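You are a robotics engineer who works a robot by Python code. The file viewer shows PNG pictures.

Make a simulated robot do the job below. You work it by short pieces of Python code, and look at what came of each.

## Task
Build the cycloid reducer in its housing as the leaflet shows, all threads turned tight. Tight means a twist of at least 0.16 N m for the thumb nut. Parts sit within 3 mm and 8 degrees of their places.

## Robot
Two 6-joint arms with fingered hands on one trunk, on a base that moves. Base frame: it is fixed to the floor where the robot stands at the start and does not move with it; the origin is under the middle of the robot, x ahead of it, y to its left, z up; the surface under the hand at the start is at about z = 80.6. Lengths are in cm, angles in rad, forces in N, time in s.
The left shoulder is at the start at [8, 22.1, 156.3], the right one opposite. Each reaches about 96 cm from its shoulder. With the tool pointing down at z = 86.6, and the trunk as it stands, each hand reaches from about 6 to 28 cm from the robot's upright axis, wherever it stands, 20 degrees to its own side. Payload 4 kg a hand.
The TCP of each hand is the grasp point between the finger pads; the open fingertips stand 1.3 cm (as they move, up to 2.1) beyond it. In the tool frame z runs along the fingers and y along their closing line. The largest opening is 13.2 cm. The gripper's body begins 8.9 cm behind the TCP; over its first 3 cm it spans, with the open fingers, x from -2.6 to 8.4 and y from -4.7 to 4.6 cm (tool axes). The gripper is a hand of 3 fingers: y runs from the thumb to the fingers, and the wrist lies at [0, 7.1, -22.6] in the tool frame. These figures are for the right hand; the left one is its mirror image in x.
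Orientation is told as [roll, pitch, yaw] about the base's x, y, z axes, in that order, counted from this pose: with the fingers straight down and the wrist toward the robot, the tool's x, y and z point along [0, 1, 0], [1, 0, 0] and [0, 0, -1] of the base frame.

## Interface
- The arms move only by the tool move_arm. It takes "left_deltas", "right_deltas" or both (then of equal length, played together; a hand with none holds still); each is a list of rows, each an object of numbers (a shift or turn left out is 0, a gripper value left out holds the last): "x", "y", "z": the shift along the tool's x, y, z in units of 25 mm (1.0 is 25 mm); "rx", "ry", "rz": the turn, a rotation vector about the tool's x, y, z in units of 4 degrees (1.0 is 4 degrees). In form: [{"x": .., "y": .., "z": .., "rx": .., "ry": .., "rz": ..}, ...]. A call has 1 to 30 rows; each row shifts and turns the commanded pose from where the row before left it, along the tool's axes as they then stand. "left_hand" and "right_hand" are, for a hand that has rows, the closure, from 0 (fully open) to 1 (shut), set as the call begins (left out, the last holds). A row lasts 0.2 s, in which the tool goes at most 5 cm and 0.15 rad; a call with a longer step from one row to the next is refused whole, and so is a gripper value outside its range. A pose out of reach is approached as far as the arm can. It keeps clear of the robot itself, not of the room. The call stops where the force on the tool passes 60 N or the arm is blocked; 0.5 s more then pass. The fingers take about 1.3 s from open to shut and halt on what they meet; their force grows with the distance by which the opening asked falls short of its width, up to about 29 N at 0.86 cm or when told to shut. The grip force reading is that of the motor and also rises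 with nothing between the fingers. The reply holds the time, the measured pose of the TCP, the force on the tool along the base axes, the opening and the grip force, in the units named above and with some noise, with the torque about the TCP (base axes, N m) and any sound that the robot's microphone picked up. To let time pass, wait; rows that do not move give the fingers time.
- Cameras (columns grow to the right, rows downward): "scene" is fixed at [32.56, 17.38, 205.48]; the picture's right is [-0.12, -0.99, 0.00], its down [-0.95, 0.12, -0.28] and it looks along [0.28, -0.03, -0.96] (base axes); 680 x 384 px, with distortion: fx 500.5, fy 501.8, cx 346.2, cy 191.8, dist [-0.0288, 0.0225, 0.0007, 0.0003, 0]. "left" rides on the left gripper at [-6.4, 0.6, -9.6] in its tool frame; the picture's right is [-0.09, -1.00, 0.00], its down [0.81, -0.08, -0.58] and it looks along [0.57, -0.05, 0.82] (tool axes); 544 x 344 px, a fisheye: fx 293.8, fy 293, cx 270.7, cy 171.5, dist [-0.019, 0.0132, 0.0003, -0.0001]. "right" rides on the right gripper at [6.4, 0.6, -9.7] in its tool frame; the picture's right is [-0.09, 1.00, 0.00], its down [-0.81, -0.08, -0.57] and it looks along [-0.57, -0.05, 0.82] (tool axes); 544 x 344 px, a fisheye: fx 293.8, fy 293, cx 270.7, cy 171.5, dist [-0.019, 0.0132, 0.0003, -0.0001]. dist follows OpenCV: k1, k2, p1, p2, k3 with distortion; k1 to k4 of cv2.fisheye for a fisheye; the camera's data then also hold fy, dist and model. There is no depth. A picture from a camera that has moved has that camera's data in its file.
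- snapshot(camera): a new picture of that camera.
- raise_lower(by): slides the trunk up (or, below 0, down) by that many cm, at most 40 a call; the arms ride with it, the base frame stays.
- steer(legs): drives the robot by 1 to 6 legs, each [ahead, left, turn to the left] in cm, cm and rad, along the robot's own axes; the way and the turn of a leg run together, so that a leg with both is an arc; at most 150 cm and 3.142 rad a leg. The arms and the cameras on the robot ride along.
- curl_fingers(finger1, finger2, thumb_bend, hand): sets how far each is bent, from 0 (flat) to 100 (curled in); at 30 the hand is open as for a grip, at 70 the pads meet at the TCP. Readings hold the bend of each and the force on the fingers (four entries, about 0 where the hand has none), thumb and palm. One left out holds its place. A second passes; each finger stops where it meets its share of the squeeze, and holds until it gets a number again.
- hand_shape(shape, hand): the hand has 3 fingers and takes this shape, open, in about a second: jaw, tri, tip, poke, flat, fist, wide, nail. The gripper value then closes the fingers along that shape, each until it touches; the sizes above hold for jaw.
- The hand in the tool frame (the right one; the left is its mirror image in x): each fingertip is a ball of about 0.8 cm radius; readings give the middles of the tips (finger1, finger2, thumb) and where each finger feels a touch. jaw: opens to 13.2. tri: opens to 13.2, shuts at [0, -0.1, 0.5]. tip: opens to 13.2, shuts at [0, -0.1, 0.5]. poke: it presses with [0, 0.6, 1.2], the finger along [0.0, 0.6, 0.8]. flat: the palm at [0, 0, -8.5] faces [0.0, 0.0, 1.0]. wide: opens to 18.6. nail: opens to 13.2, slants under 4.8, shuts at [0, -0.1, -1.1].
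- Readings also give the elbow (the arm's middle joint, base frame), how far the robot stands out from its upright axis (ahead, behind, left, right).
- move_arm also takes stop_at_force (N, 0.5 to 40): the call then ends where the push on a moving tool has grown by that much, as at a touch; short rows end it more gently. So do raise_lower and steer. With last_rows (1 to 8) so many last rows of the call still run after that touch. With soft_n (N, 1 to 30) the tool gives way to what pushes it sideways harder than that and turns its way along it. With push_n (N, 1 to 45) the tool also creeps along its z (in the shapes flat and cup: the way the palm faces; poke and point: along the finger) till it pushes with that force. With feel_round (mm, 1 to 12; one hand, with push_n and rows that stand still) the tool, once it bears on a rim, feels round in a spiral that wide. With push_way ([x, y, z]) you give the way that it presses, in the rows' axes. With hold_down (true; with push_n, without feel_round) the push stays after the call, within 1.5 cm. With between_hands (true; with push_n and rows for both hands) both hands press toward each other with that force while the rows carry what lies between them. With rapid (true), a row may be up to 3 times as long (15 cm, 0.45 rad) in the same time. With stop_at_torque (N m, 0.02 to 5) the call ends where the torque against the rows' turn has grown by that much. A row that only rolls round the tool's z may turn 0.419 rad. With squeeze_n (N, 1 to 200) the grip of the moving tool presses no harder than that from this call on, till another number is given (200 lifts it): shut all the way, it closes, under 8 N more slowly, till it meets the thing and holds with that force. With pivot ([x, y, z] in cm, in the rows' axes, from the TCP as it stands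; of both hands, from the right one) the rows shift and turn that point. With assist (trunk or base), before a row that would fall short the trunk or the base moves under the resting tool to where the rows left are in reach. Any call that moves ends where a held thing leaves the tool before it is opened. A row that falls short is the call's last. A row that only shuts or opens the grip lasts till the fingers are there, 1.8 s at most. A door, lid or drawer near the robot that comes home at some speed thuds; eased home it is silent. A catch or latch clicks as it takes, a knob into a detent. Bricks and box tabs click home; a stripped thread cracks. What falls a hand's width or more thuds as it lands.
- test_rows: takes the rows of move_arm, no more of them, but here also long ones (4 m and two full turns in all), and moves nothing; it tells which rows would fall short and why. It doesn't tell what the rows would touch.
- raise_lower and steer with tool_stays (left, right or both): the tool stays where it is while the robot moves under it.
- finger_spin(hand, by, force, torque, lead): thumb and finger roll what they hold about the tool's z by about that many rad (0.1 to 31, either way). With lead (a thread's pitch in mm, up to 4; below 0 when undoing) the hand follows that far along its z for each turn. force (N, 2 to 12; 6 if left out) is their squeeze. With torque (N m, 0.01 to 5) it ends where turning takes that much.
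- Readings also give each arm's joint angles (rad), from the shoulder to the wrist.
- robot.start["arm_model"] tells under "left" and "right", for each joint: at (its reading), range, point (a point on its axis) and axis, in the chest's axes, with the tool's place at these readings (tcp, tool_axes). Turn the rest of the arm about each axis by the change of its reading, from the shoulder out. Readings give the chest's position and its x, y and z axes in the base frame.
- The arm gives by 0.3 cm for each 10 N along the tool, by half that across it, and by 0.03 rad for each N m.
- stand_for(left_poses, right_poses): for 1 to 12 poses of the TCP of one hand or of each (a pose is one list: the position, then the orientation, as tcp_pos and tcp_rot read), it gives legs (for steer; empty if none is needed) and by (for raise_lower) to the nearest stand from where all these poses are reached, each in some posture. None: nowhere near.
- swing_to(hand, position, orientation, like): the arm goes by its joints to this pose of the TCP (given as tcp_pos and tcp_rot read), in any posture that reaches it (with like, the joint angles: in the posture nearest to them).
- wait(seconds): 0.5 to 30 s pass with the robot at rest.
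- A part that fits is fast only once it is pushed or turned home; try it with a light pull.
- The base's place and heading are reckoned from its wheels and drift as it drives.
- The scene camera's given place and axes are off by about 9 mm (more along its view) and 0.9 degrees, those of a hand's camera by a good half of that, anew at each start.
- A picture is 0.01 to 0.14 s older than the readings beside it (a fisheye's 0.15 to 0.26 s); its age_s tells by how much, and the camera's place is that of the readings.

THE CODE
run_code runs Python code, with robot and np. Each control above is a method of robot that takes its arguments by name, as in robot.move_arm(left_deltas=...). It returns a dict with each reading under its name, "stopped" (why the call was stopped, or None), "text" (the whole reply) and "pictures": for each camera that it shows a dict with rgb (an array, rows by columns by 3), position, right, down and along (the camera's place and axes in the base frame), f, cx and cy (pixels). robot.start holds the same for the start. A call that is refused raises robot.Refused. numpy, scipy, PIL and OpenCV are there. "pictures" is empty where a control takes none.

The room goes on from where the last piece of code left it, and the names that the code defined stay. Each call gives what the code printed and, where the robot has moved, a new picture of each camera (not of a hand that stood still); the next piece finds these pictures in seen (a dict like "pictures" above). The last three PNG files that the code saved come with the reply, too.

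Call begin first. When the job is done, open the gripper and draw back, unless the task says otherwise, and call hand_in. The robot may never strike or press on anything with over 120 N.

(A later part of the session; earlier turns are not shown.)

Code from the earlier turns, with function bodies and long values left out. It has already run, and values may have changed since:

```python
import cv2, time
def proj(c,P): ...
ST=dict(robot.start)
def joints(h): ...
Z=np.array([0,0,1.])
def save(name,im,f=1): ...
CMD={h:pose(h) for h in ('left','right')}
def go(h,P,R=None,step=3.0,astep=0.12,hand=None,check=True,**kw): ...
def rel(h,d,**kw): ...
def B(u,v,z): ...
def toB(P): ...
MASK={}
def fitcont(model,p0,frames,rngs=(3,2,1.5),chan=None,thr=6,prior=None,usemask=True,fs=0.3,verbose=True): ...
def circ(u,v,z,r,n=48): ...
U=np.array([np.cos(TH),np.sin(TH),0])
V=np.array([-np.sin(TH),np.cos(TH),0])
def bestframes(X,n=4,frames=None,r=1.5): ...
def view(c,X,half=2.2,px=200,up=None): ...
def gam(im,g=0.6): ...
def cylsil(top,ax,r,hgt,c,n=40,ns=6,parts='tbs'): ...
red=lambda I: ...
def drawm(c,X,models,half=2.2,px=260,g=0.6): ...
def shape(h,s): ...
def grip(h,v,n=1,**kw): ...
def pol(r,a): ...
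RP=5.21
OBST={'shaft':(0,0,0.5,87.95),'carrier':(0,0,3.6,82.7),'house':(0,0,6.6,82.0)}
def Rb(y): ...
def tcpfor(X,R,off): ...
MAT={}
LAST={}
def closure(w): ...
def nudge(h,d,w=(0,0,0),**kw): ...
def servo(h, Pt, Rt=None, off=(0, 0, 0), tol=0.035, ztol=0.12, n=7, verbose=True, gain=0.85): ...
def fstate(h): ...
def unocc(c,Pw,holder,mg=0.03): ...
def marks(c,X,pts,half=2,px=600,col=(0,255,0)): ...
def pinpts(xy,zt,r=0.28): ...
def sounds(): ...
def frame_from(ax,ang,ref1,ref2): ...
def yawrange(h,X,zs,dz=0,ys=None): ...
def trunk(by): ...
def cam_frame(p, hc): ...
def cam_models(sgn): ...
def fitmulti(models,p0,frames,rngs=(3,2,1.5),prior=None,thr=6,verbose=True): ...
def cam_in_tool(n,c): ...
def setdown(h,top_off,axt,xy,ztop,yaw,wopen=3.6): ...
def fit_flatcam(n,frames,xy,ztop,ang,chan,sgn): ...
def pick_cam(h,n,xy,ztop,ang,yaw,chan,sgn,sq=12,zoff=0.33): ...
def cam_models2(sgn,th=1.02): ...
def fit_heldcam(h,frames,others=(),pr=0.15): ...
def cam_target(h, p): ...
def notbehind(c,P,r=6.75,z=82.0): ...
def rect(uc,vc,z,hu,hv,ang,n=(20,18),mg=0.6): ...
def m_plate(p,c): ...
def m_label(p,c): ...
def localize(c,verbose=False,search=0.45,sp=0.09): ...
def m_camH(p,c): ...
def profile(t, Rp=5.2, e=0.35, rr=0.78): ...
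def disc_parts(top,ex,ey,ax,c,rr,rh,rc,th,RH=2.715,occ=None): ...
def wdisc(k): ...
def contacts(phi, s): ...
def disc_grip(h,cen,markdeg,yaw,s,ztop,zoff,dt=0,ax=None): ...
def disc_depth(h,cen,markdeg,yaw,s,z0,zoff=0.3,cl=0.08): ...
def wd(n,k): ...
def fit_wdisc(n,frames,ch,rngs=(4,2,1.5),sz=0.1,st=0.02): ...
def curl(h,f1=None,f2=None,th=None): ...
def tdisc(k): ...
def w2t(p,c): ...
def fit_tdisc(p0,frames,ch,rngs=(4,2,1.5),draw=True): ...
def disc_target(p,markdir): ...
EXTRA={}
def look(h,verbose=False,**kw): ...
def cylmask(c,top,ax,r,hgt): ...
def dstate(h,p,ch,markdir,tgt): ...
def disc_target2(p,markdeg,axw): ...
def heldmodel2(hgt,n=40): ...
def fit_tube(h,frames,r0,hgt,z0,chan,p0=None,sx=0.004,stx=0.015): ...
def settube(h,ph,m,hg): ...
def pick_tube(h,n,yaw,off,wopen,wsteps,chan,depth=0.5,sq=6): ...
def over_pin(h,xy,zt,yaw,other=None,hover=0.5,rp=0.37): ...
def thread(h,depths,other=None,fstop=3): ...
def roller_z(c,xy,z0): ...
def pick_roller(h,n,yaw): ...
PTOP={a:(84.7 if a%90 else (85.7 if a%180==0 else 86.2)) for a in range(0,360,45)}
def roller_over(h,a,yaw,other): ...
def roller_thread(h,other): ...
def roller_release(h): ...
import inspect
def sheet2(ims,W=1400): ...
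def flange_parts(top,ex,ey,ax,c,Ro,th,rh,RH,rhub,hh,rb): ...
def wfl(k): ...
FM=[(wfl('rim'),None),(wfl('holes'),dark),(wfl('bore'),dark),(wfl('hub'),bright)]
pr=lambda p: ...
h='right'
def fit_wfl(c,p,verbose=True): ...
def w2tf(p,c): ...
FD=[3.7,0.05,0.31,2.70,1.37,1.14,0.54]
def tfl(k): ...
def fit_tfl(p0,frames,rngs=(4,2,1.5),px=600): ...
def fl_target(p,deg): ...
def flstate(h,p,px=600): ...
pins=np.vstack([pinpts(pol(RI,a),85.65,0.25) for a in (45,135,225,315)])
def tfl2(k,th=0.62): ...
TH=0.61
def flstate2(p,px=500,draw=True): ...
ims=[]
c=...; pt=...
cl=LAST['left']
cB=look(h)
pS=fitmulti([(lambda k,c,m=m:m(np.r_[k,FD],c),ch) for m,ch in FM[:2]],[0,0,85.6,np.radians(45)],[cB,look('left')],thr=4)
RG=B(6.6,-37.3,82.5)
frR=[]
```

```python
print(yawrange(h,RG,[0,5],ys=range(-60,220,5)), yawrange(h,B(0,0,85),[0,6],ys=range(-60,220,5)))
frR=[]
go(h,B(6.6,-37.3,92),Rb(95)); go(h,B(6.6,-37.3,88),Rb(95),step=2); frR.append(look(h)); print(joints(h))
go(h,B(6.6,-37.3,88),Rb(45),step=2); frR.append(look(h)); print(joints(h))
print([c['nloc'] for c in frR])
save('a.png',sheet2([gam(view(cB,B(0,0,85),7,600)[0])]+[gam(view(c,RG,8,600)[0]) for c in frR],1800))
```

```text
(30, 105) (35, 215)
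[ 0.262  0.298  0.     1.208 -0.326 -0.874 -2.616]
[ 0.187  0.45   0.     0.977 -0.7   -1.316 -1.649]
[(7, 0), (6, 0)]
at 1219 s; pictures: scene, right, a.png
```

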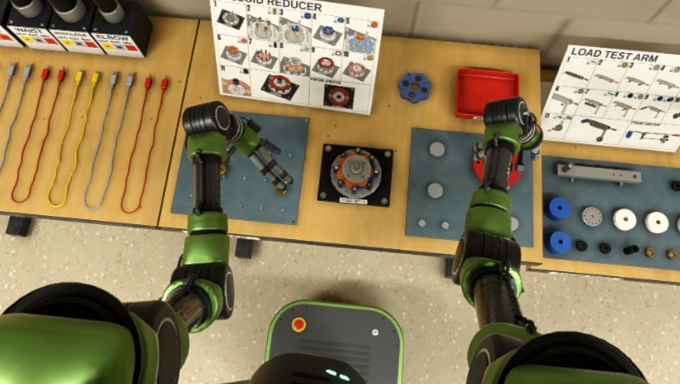

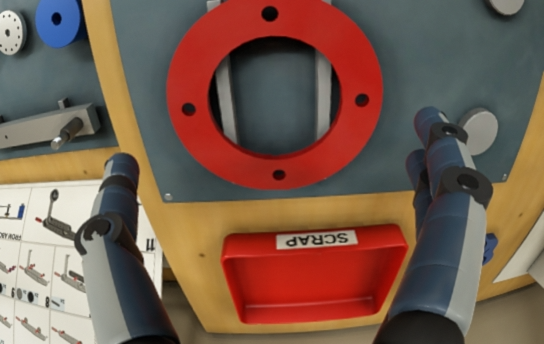

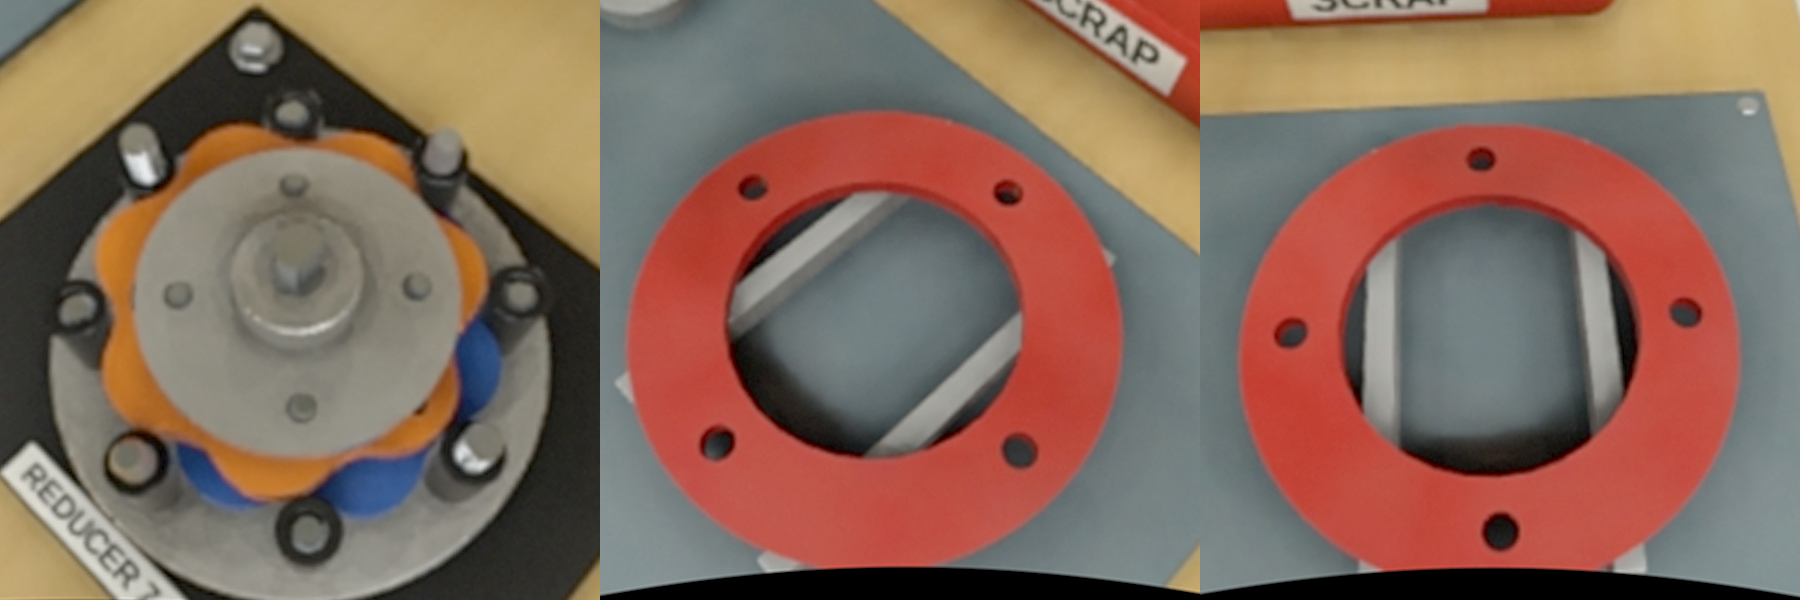

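```python
print(TH, np.arctan2(U[1],U[0]))
import types
used=set()
for k,f in list(globals().items()):
    if isinstance(f,types.FunctionType) and f.__code__.co_filename.startswith('code'):
        def names(co):
            s=set(co.co_names)
            for x in co.co_consts:
                if isinstance(x,types.CodeType): s|=names(x)
            return s
        for n in names(f.__code__):
            if n in globals() and not isinstance(globals()[n],(types.FunctionType,types.ModuleType,type)): used.add((n,int(''.join(ch for ch in f.__code__.co_filename if ch.isdigit()))))
d={}
for n,i in used: d.setdefault(n,[]).append(i)
print({n:sorted(v)[:3] for n,v in d.items()})
```

```text
0.61 -0.21066961714162383
{'DS': [68], 'CMD': [18, 35, 43], 'HE0': [23], 'HELD': [45, 46, 59], 'MASK': [21, 22, 26], 'Z': [18, 21, 26], 'V': [18, 21, 22], 'pi': [26, 28, 52], 'FD': [127, 129], 'LB': [9, 10, 22], 'U': [18, 21, 22], 'LAST': [73, 96], 'T': [2, 3, 4], 'tt': [66], 'c_': [2, 26, 27], 'robot': [8, 14, 18], 'Le': [9, 10, 22], 'ST': [4, 18, 19], 'TFM': [127], 'OFFN': [67], 'OBST': [46, 67, 102], 'PTOP': [100, 101], 'Ln': [22], 'RP': [100, 102], 'Lup': [9, 10, 22], 'ECC': [57, 58, 60], 'H0': [18, 21], 'R0': [2], 'AMn': [3], 'HE': [23, 31, 34], 'IDX': [3], 'EDGEM': [62], 'MAP': [62], 'MAT': [34, 96], 'CAMT': [9, 18], 'EXTRA': [73], 'OFFC': [67], 'DB': [18], 'TH': [32, 128, 130], 'TFM2': [130], 'FR': [27], 'FIT': [35, 96], 'CY': [57], 'SEEDS': [54], 'HO': [57], 'FM': [126]}
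at 1219 s; pictures: none, as the robot has not moved
```

```python
TH=np.arctan2(U[1],U[0])
print(yawrange(h,RG,[0,5],ys=range(-60,260,5)), yawrange(h,B(0,0,85),[0,6],ys=range(-60,260,5)))
def ring_parts(top,ex,ey,ax,c,Ro,Ri,rh,th,RHo=5.21):
    out={}
    out['rim']=cylsil(top,ax,Ro,th,c,n=96,ns=3,parts='tb')
    a=np.arange(64)*2*np.pi/64; n=np.outer(np.cos(a),ex)+np.outer(np.sin(a),ey)
    P=top+Ri*n; f=((P-c['position'])*n).sum(1)/np.linalg.norm(P-c['position'],axis=1)
    Pi=np.where((f>0)[:,None],P-ax*th,P)
    out['inner']=(Pi,-n,np.cross(ax,n),np.abs(f)>0.0)
    a=np.arange(14)*2*np.pi/14; n=np.outer(np.cos(a),ex)+np.outer(np.sin(a),ey)
    Ps=np.vstack([top+RHo*(np.cos(k)*ex+np.sin(k)*ey)+rh*n for k in np.arange(4)*np.pi/2]); Ns=np.tile(n,(4,1))
    out['holes']=(Ps,-Ns,np.cross(ax,Ns),np.ones(len(Ps),bool))
    return out
def wrg(k):
    def m(p,c):
        ex,ey,ax=frame_from(Z,p[3],U,V); r=ring_parts(B(*p[:3]),ex,ey,ax,c,*p[4:9])[k]
        uv=np.clip(np.round(proj(c,r[0])).astype(int),0,[543,343]); return r[:3]+(r[3]&(c['mask'][uv[:,1],uv[:,0]]>0),)
    return m
redn=lambda I:200*(I[...,0]-I[...,1])/(I.sum(-1)+40)
RM=[(wrg('rim'),red),(wrg('inner'),red),(wrg('holes'),red)]
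bfR=bestframes(RG,n=6,r=5)
for k in bfR: k.setdefault('mask',MASK[k['h']])
print([ (k['h'],np.linalg.norm(k['position']-RG).round(1),np.degrees(np.arcsin((k['position']-RG)[2]/np.linalg.norm(k['position']-RG))).round()) for k in bfR])
q0=np.array([5.7,-37.3,82.3,0.0,6.4,3.9,0.43,0.5,5.21])
q1=fitmulti(RM[:2],q0,frR+bfR,rngs=(14,8,4,2),prior=lambda p:np.r_[p[3]/0.01,(p[6]-0.43)/0.01,(p[8]-5.21)/0.01,(p[7]-0.5)/0.2])
pR=fitmulti(RM,q1,frR+bfR,rngs=(5,3,1.5,1.5)); print(np.degrees(pR[3]))
save('a.png',sheet2([drawm(k,B(*pR[:3]),[m(pR,k) for m,_ in RM],7.5,600) for k in frR+bfR[:4]],1800))
```

```text
(80, 155) (-60, 255)
[('right', np.float64(21.5), np.float64(72.0)), ('right', np.float64(26.0), np.float64(49.0)), ('right', np.float64(27.1), np.float64(42.0)), ('right', np.float64(33.9), np.float64(47.0)), ('right', np.float64(48.2), np.float64(26.0)), ('left', np.float64(55.9), np.float64(20.0))]
fit [  5.972 -36.997  82.475   0.      6.501   3.96    0.43    0.557   5.21 ] sd [0.002 0.002 0.005 0.003 0.002 0.002 0.003 0.008 0.003] n 1150 med 0.24
fit [  5.972 -36.997  82.474  -0.      6.501   3.96    0.408   0.558   5.204] sd [0.002 0.001 0.004 0.001 0.002 0.002 0.002 0.007 0.003] n 1531 med 0.22
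-0.006202164356267638
at 1219 s; pictures: a.png
```

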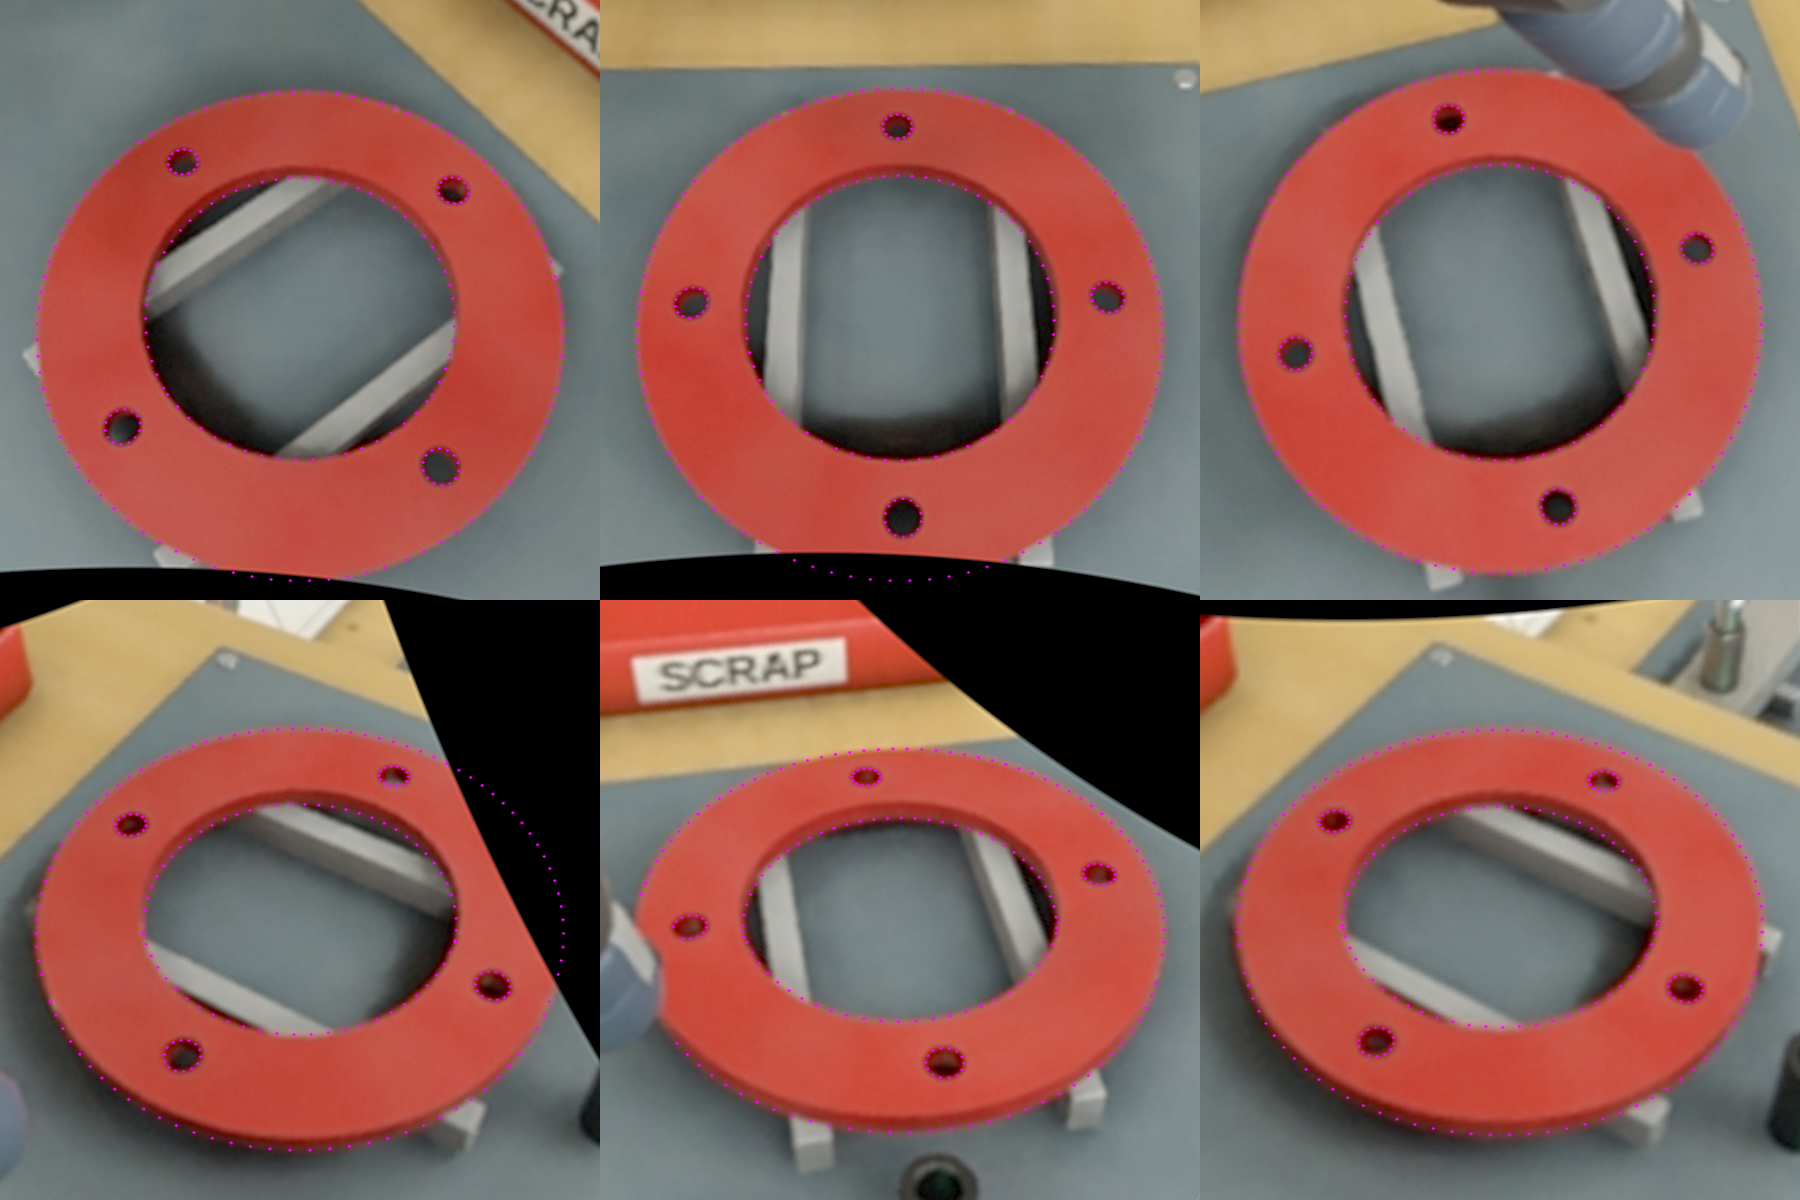

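```python
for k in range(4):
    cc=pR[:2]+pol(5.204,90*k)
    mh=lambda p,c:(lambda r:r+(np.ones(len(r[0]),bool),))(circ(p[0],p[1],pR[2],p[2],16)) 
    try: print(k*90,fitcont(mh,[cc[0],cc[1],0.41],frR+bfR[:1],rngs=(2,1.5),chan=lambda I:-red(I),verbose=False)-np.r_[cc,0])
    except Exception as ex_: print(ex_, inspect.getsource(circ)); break
R=Rb(120)
go(h,B(pR[0],pR[1],87),R,step=2)
shape(h,'wide'); fstate(h)
grip(h,0.2,n=4); fstate(h)
c=look(h)
save('a.png',drawm(c,B(*pR[:3]),[m(pR,c) for m,_ in RM],9.5,800))
```

```text
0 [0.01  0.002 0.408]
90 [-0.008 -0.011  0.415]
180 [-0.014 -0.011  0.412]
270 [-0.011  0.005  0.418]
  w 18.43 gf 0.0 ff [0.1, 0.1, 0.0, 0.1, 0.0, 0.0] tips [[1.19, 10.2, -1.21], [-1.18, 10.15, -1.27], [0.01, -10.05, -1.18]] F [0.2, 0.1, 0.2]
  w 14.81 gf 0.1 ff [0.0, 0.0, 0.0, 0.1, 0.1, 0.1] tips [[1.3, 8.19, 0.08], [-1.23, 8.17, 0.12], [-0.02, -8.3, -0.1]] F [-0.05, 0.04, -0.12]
at 1224 s; pictures: scene, right, a.png
```

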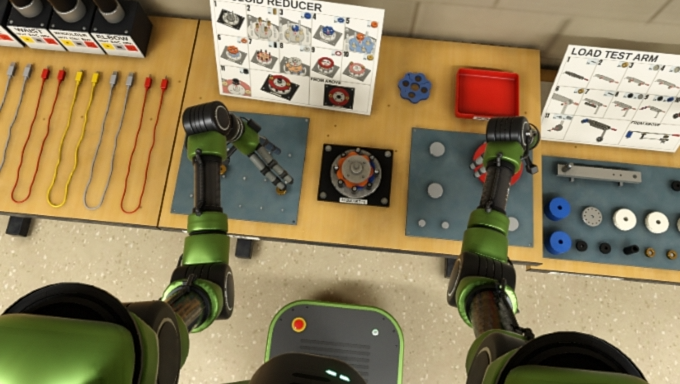

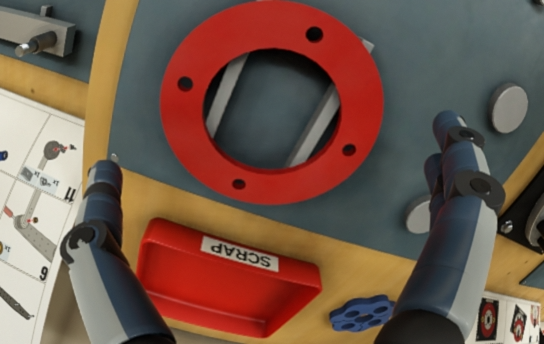

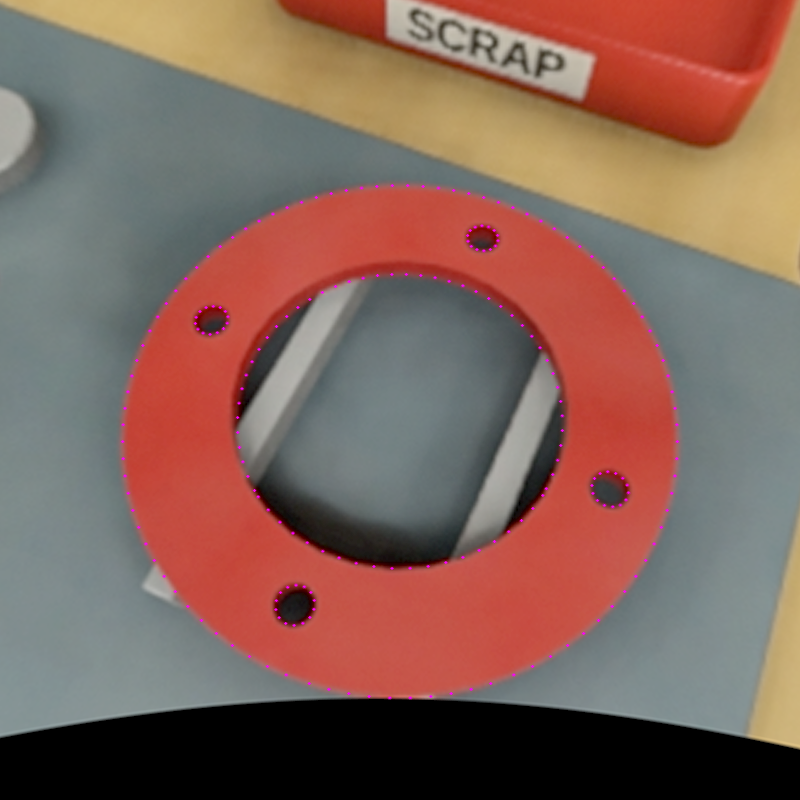

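```python
def toolplane(c,x,y0=-11,y1=11,z0=-6,z1=2.5,s=45):
    Yy,Zz=np.meshgrid(np.arange(y0,y1,1/s),np.arange(z0,z1,1/s))
    P=c['TP']+np.c_[np.full(Yy.size,x),Yy.ravel(),Zz.ravel()]@c['TR'].T
    uv=proj(c,P).astype(np.float32).reshape(*Yy.shape,2); im=gam(cv2.remap(c['rgb'],uv[...,0],uv[...,1],cv2.INTER_CUBIC))
    for y in range(y0,y1): cv2.line(im,(int((y-y0)*s),0),(int((y-y0)*s),8),(255,255,0),1)
    for y in (-6.5,6.4): cv2.line(im,(int((y-y0)*s),0),(int((y-y0)*s),im.shape[0]),(255,255,0),1)
    cv2.line(im,(0,int((0.45-z0)*s)),(im.shape[1],int((0.45-z0)*s)),(0,255,0),1)
    return im
grip(h,1-12.7/18.6,n=4); fstate(h); print({k:v for k,v in ST.items() if 'bend' in k and 'right' in k})
c=look(h); i1=np.vstack([toolplane(c,0),toolplane(c,1.2)])
shape(h,'jaw'); grip(h,closure(12.7),n=3); fstate(h); print({k:v for k,v in ST.items() if 'bend' in k and 'right' in k})
c=look(h); i2=np.vstack([toolplane(c,0),toolplane(c,1.2)])
save('a.png',np.hstack([i1,i2]))
```

```text
w 12.64 gf 0.2 ff [0.0, 0.0, 0.0, 0.0, 0.0, 0.0] tips [[1.25, 7.2, 0.51], [-1.16, 7.17, 0.56], [-0.01, -7.36, 0.41]] F [0.08, 0.17, 0.1]
{'right_bend': [31.0, 31.0, 32.0]}
  w 12.54 gf 0.0 ff [0.0, 0.0, 0.1, 0.1, 0.1, 0.0] tips [[1.18, 6.99, 0.45], [-1.32, 7.07, 0.55], [0.09, -7.08, 0.43]] F [0.12, -0.19, 0.05]
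{'right_bend': [32.0, 32.0, 32.0]}
at 1229 s; pictures: scene, right, a.png
```

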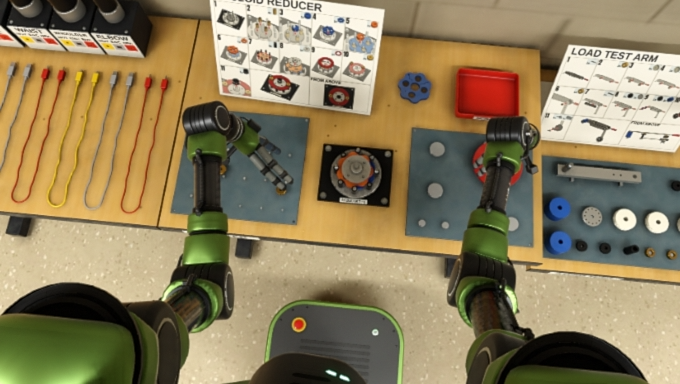

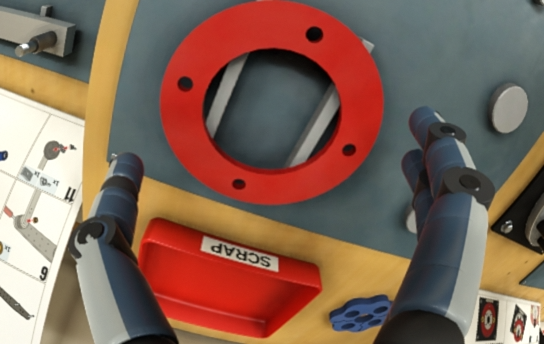

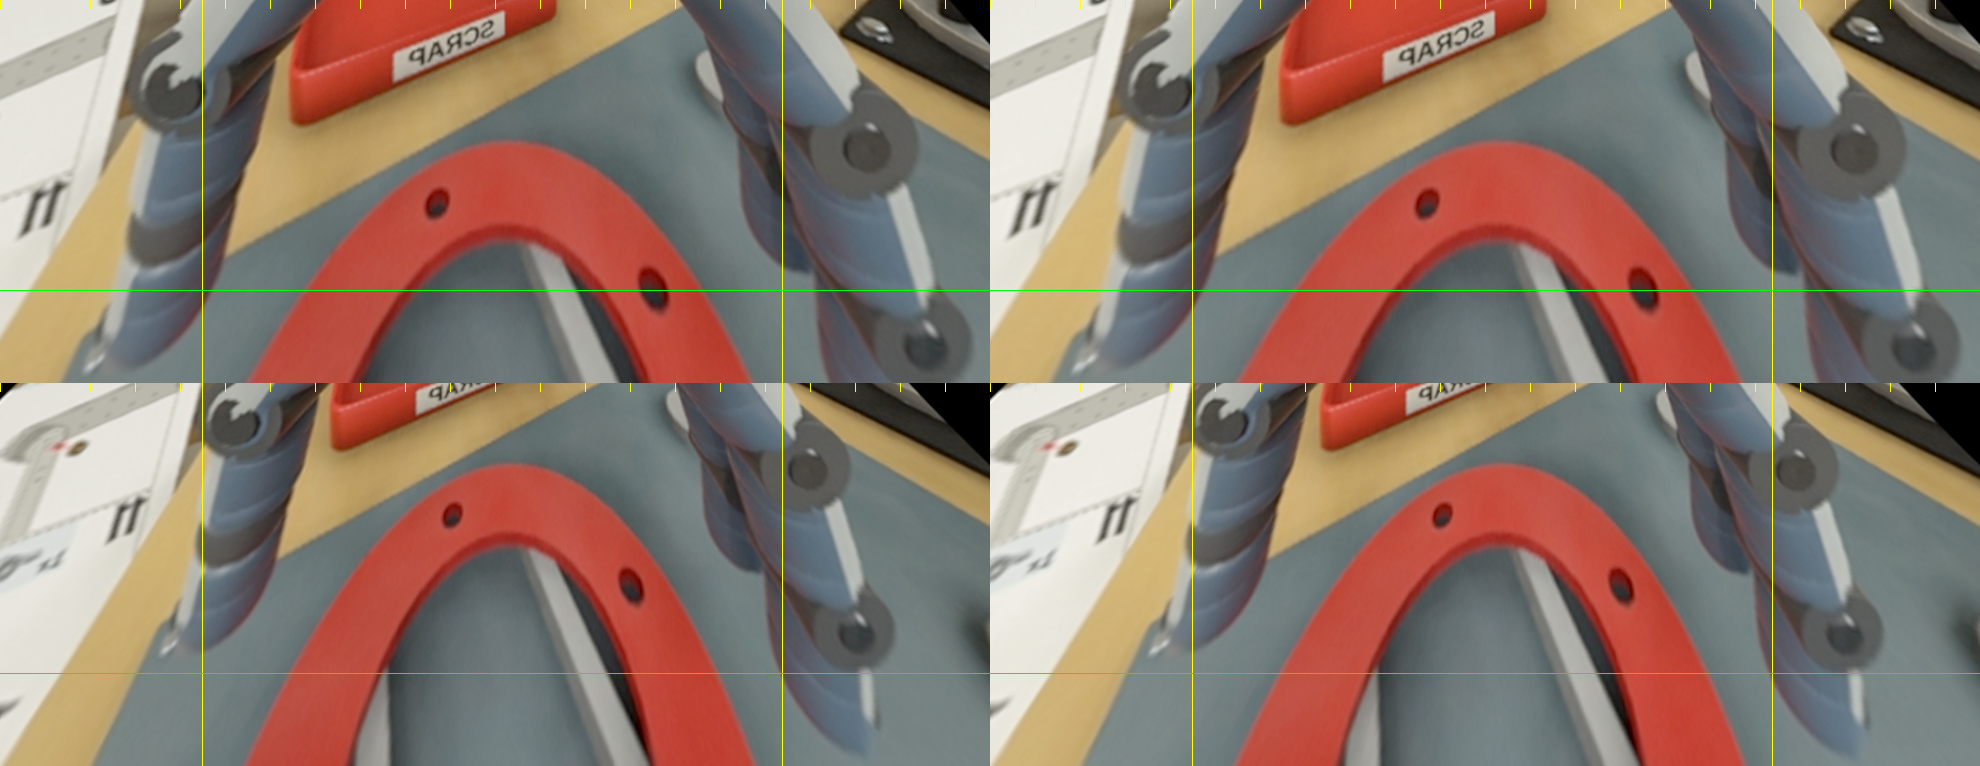

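```python
RD=[6.5,3.96,0.412,0.55,5.205]; RTH=0.52
def fit_wrg(frames,p,verbose=True):
    q=fitmulti([(lambda k,c,m=m:m(np.r_[k[0],k[1],p[2],k[2],p[4:]],c),ch) for m,ch in RM],[p[0],p[1],p[3]],frames,rngs=(3,1.5),verbose=verbose)
    return np.r_[q[0],q[1],p[2],q[2],p[4:]]
shape(h,'wide'); grip(h,1-14.4/18.6,n=4); fstate(h)
oR=np.array([0,-0.03,0.0])   # ring top plane at tool z=0
X=B(*pR[:3])
c,e=servo(h,X+Z*2.0,R,oR,tol=0.1,ztol=0.3,n=3)
rel(h,[0,0,-2.0+e[2]],step=0.3,stop_at_force=3)
c,e=servo(h,X,R,oR,tol=0.06,ztol=0.08,n=4); p=fit_wrg([c],pR); fstate(h)
pt0=w2tf(p,c); print('before',pt0)
for w in (13.4,12.9,12.3,11.6): grip(h,1-w/18.6,n=2,squeeze_n=10); fstate(h)
cg=look(h)
def trg(k):
    def m(p,c):
        hc=c.get('holder',c); top,ex,ey,ax=cam_frame(p,hc); r=ring_parts(top,ex,ey,ax,c,*RD)[k]
        sel=r[3]&unocc(c,r[0],hc,0.3)
        if 'holder' in c and k=='inner': sel=sel&False
        return r[:3]+(sel,)
    return m
TRM=[(trg('rim'),red),(trg('inner'),red),(trg('holes'),red)]
def fit_trg(p0,frames,rngs=(4,2,1.5),px=700,verbose=True):
    p=fitmulti(TRM,p0,frames,rngs=rngs,verbose=verbose)
    return p,[drawm(c,cam_frame(p,c.get('holder',c))[0],[m(p,c) for m,_ in TRM],8.5,px) for c in frames]
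pg,im1=fit_trg(pt0,[cg])
save('a.png',sheet2(im1))
```

```text
w 14.27 gf 0.0 ff [0.1, 0.0, 0.0, 0.1, 0.0, 0.0] tips [[1.23, 8.03, 0.03], [-1.19, 7.97, 0.19], [-0.03, -8.22, 0.15]] F [-0.12, 0.15, 0.05]
  servo 0 err uvz [-0.088  0.037 -2.428] w [-0.003 -0.005  0.003] n (5, 0)
  servo 1 err uvz [ 0.142 -0.003  0.074] w [-0.003 -0.005  0.004] n (5, 0)
  servo 2 err uvz [-0.049  0.033 -0.009] w [-0.006 -0.005  0.003] n (5, 0)
  servo 0 err uvz [-0.067  0.01   0.005] w [-0.006 -0.005  0.003] n (5, 0)
  servo 1 err uvz [-0.065  0.008  0.004] w [-0.006 -0.005  0.003] n (5, 0)
  servo 2 err uvz [ 0.028 -0.063  0.006] w [-0.005 -0.005  0.003] n (5, 0)
  servo 3 err uvz [0.025 0.072 0.013] w [-0.006 -0.005  0.003] n (5, 0)
fit [  5.968 -36.99   -0.   ] sd [0.002 0.002 0.001] n 208 med 0.27
  w 14.27 gf 0.1 ff [0.0, 0.0, 0.1, 0.1, 0.0, 0.0] tips [[1.23, 8.03, 0.03], [-1.19, 7.97, 0.19], [-0.03, -8.22, 0.15]] F [0.07, 0.25, -0.19]
before [-0.058  0.029 -0.012  0.003  0.007 -2.621]
  w 13.24 gf 0.0 ff [0.1, 0.0, 0.1, 0.1, 0.0, 0.0] tips [[1.25, 7.56, 0.57], [-1.2, 7.49, 0.58], [-0.11, -7.54, 0.36]] F [-0.1, 0.06, 0.31]
  w 13.14 gf 7.8 ff [1.2, 1.3, 0.0, 0.1, 3.0, 0.0] tips [[1.15, 7.16, 0.6], [-1.31, 7.16, 0.63], [-0.02, -7.28, 0.54]] F [0.07, 0.22, 0.24]
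  w 12.89 gf 10.1 ff [4.0, 3.8, 0.1, 0.0, 8.5, 0.1] tips [[1.2, 7.09, 0.6], [-1.13, 7.08, 0.61], [-0.05, -7.1, 0.52]] F [-0.12, -0.28, 1.24]
  w 12.91 gf 10.3 ff [4.0, 3.9, 0.0, 0.0, 8.5, 0.0] tips [[1.2, 7.09, 0.6], [-1.13, 7.08, 0.61], [-0.05, -7.1, 0.52]] F [-0.26, -1.03, 1.46]
fit [-0.056  0.114 -0.008  0.004  0.005 -2.621] sd [0.003 0.003 0.005 0.001 0.001 0.001] n 204 med 0.24
at 1243 s; pictures: scene, right, a.png
```

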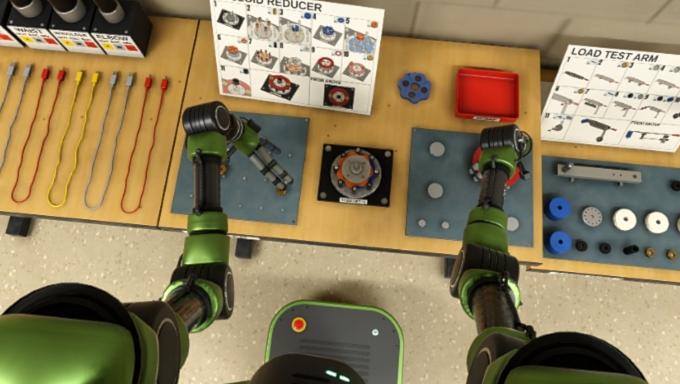

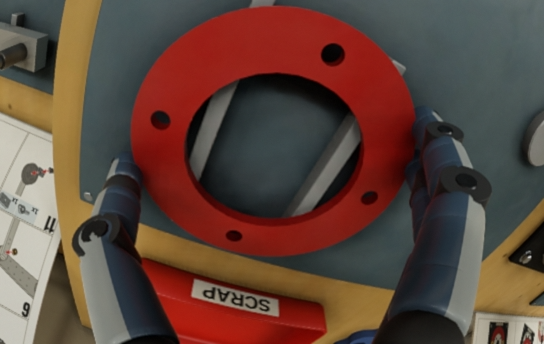

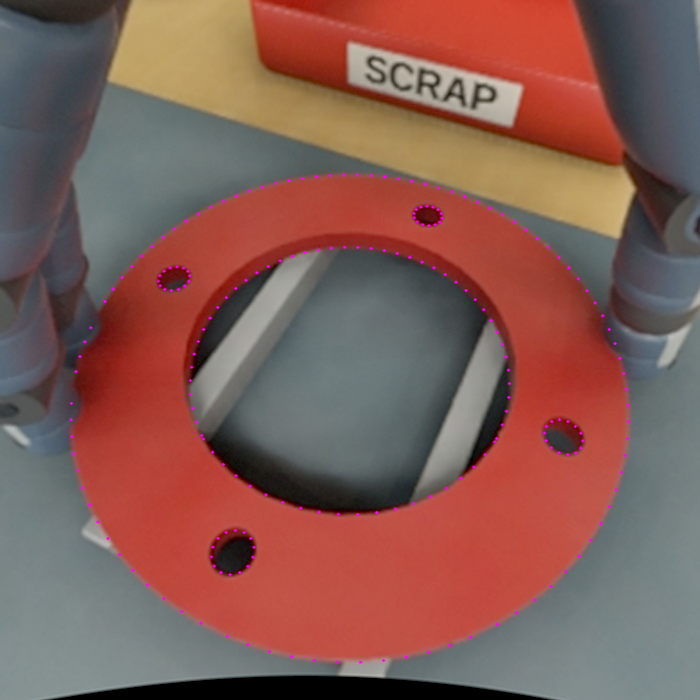

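```python
rel(h,[0,0,0.6],step=0.2); c1=look(h); fstate(h); pt,im1=fit_trg(pg,[c1])
rel(h,[0,0,1.2],step=0.4); robot.wait(seconds=1.0); c1=look(h); fstate(h); pt,im2=fit_trg(pt,[c1])
save('a.png',sheet2(im1+im2))
```

```text
w 12.93 gf 10.3 ff [4.2, 4.3, 0.0, 0.0, 8.1, 0.1] tips [[1.2, 7.09, 0.6], [-1.13, 7.08, 0.61], [-0.03, -7.08, 0.51]] F [0.34, 0.08, -1.79]
fit [-0.067  0.137  0.046 -0.014  0.001 -2.626] sd [0.003 0.003 0.005 0.001 0.001 0.001] n 202 med 0.25
  w 12.95 gf 9.9 ff [4.5, 4.2, 0.0, 0.0, 8.4, 0.0] tips [[1.2, 7.09, 0.6], [-1.13, 7.08, 0.61], [-0.03, -7.08, 0.51]] F [0.13, -0.23, -1.18]
fit [-0.059  0.137  0.059 -0.004  0.003 -2.624] sd [0.003 0.004 0.005 0.001 0.001 0.002] n 202 med 0.26
at 1248 s; pictures: scene, right, a.png
```

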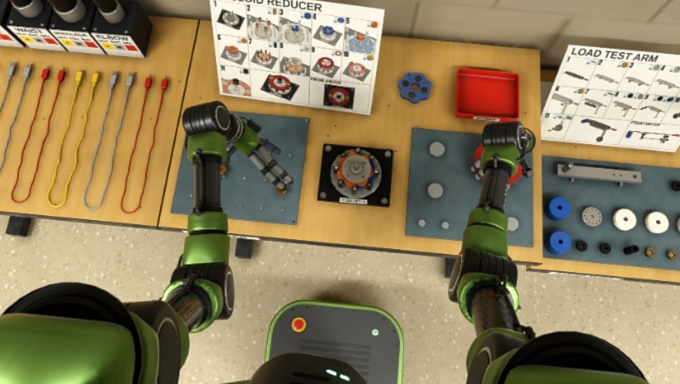

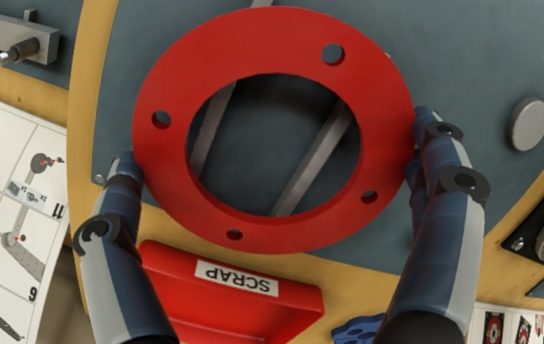

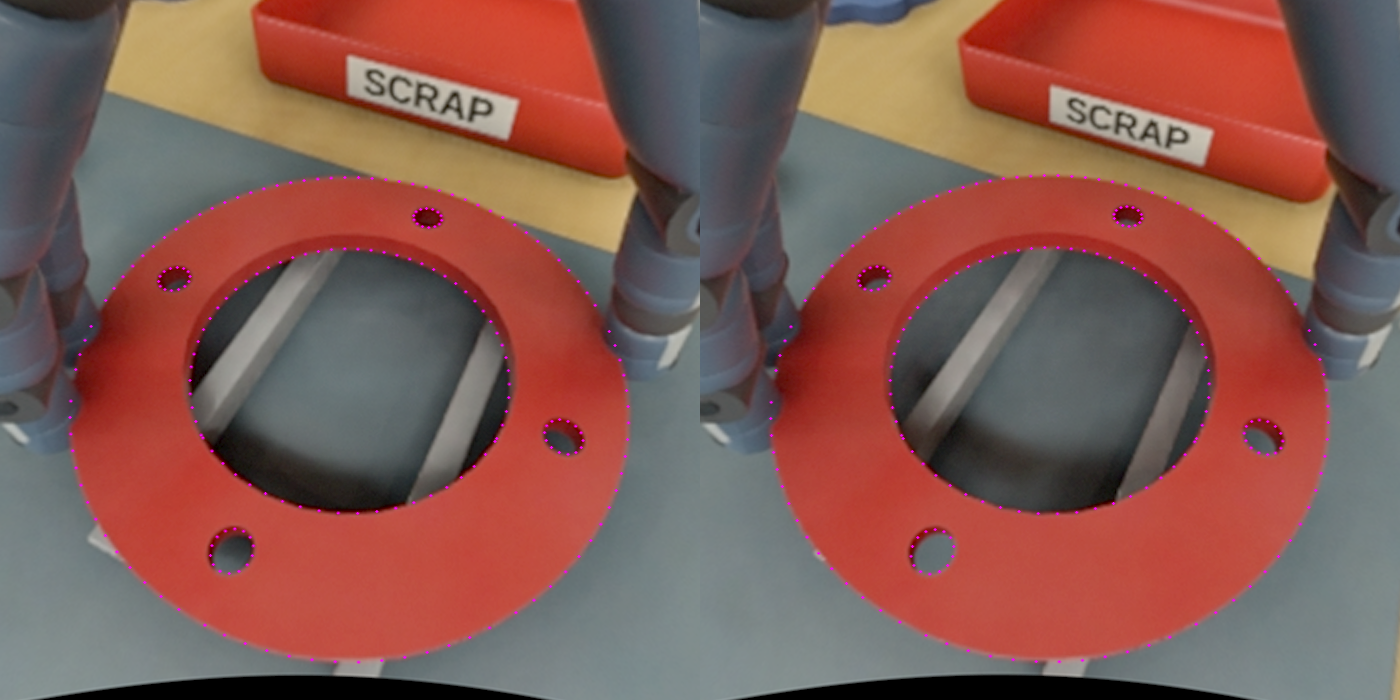

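```python
top,ex,ey,ax=cam_frame(pt,c1); EXTRA[h]=cylmask(c1,top+ax*0.1,ax,6.8,0.8); MAT.pop('ring',None)
def rg_target(p,deg=0):
    ex,ey,ax=frame_from(np.array([p[3],p[4],-1.0]),p[5],np.array([1.,0,0]),np.array([0,1.,0]))
    return disc_target2(p,deg,Z), p[:3]-ax*RTH
ringpins=np.vstack([pinpts(pol(RP,a),PTOP[a],0.37) for a in (0,90,180,270)])
def rgstate(p,px=700):
    c=look('right'); cl=look('left'); cl['holder']=c
    p,ims=fit_trg(p,[c],rngs=(3,1.5),verbose=False,px=px); top,ex,ey,ax=cam_frame(p,c)
    print('  p',p,'| bottom',toB(top-ax*RTH),'ang',np.degrees(np.arctan2(ex@V,ex@U)).round(2),'tilt',(ax@U).round(3),(ax@V).round(3),'F',ST['right_mean force'],'ff',ST['right_finger forces'],c['nloc'],cl['nloc'],c['sd'][:3])
    Mm=np.vstack([m(p,cl)[0][m(p,cl)[3]] for m,_ in TRM])
    return c,p,[ims[0],marks(cl,B(0,0,86),np.vstack([Mm,ringpins]),8.5,1000)[150:150+px]]
Rt,bot=rg_target(pt)
go(h,np.r_[CMD[h][0][:2],91.3],step=1.2)
go(h,tcpfor(B(0,0,90.7),Rt,bot),Rt,step=2.0)
c,e=servo(h,B(0,0,89.0),Rt,bot,tol=0.1,ztol=0.2,n=3)
c,e=servo(h,B(0,0,86.9),Rt,bot,tol=0.04,ztol=0.12,gain=0.7,n=5)
c,pt,ims=rgstate(pt)
save('a.png',sheet2(ims,1800))
```

```text
servo 0 err uvz [ 0.129 -0.26  -1.534] w [ 0.003 -0.    -0.003] n (19, 15)
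  servo 1 err uvz [-0.034  0.06  -0.052] w [ 0.002  0.    -0.003] n (19, 16)
  servo 0 err uvz [-0.041  0.08  -2.143] w [ 0.003  0.    -0.003] n (20, 16)
  servo 1 err uvz [ 0.137  0.096 -0.012] w [ 0.003 -0.    -0.003] n (16, 23)
  servo 2 err uvz [-0.068  0.034 -0.005] w [ 0.003 -0.001 -0.003] n (17, 24)
  servo 3 err uvz [-0.056  0.045  0.012] w [ 0.003 -0.001 -0.003] n (18, 24)
  servo 4 err uvz [ 0.058  0.001 -0.062] w [ 0.003  0.    -0.003] n (17, 23)
  p [-0.089  0.119  0.137 -0.009  0.002 -2.631] | bottom [-0.015 -0.039 86.875] ang 0.56 tilt 0.004 0.005 F [0.24, -0.25, -1.38] ff [4.3, 4.2, 0.0, 0.0, 8.1, 0.0] (18, 24) (4, 47) [0.016 0.02  0.013]
at 1262 s; pictures: scene, right, a.png
```

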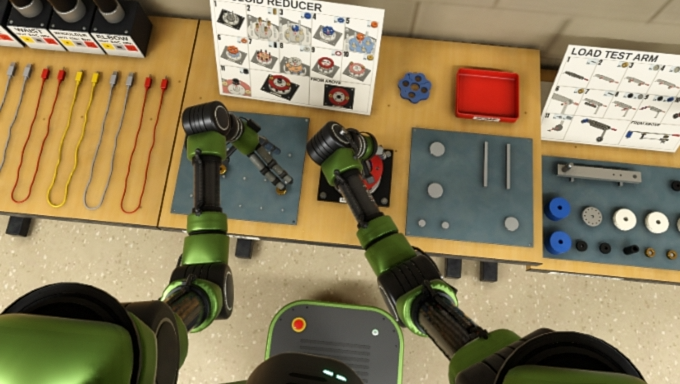

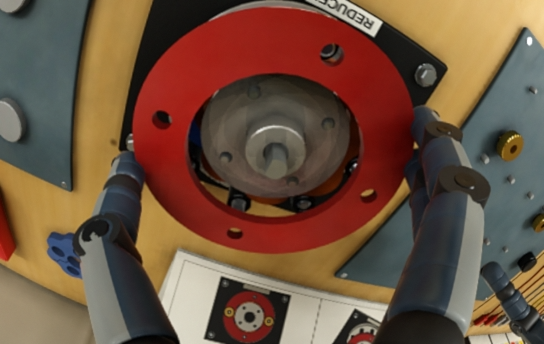

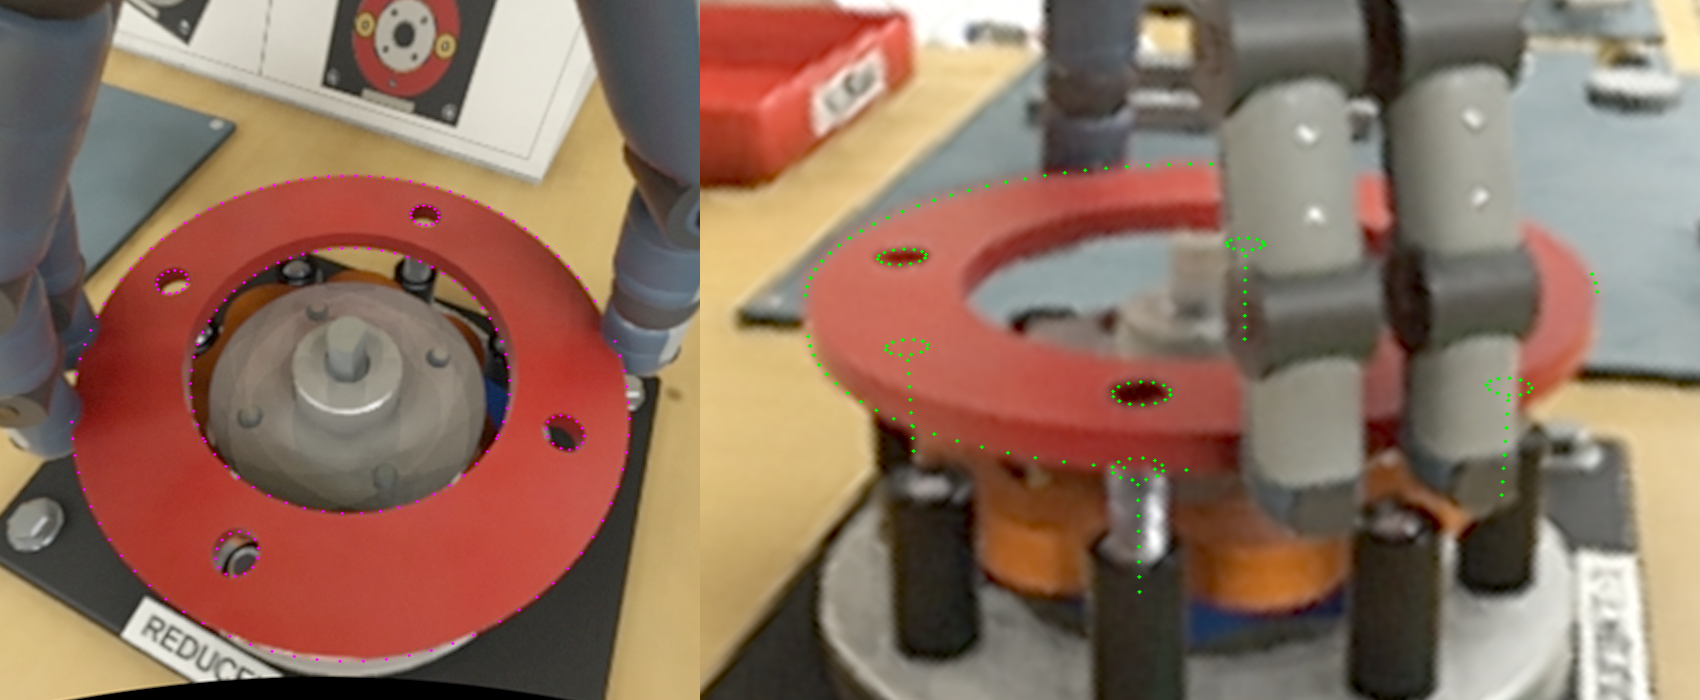

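```python
def rg_err(c,p):
    top,ex,ey,ax=cam_frame(p,c); return toB(top-ax*RTH),np.arctan2(ex@V,ex@U)
for i in range(4):
    b,an=rg_err(c,pt)
    if np.hypot(*b[:2])<0.04 and abs(an)<0.004 and abs(b[2]-86.45)<0.12: break
    nudge(h,-0.7*(b[0]*U+b[1]*V)+Z*(86.45-b[2]),Z*(-an*0.8)); c,pt,ims=rgstate(pt)
b,an=rg_err(c,pt)
if np.hypot(*b[:2])<0.075 and abs(an)<0.008:
    r=rel(h,Z*(85.85-b[2]),step=0.06,stop_at_force=3); sounds(); c,pt,ims=rgstate(pt)
save('a.png',sheet2(ims,1800))
```

```text
p [-0.088  0.122  0.129 -0.009  0.002 -2.63 ] | bottom [-0.018  0.031 86.481] ang -0.02 tilt 0.005 0.007 F [-0.19, -0.29, -1.59] ff [4.5, 4.0, 0.1, 0.0, 8.0, 0.1] (15, 24) (4, 47) [0.018 0.021 0.014]
  p [-0.076  0.133  0.138  0.     0.    -2.63 ] | bottom [ 0.04  -0.016 85.764] ang -0.03 tilt -0.002 0.001 F [-0.32, 0.46, -0.99] ff [4.6, 4.3, 0.1, 0.1, 7.9, 0.1] (12, 24) (4, 47) [0.017 0.02  0.014]
at 1267 s; pictures: scene, right, a.png
```

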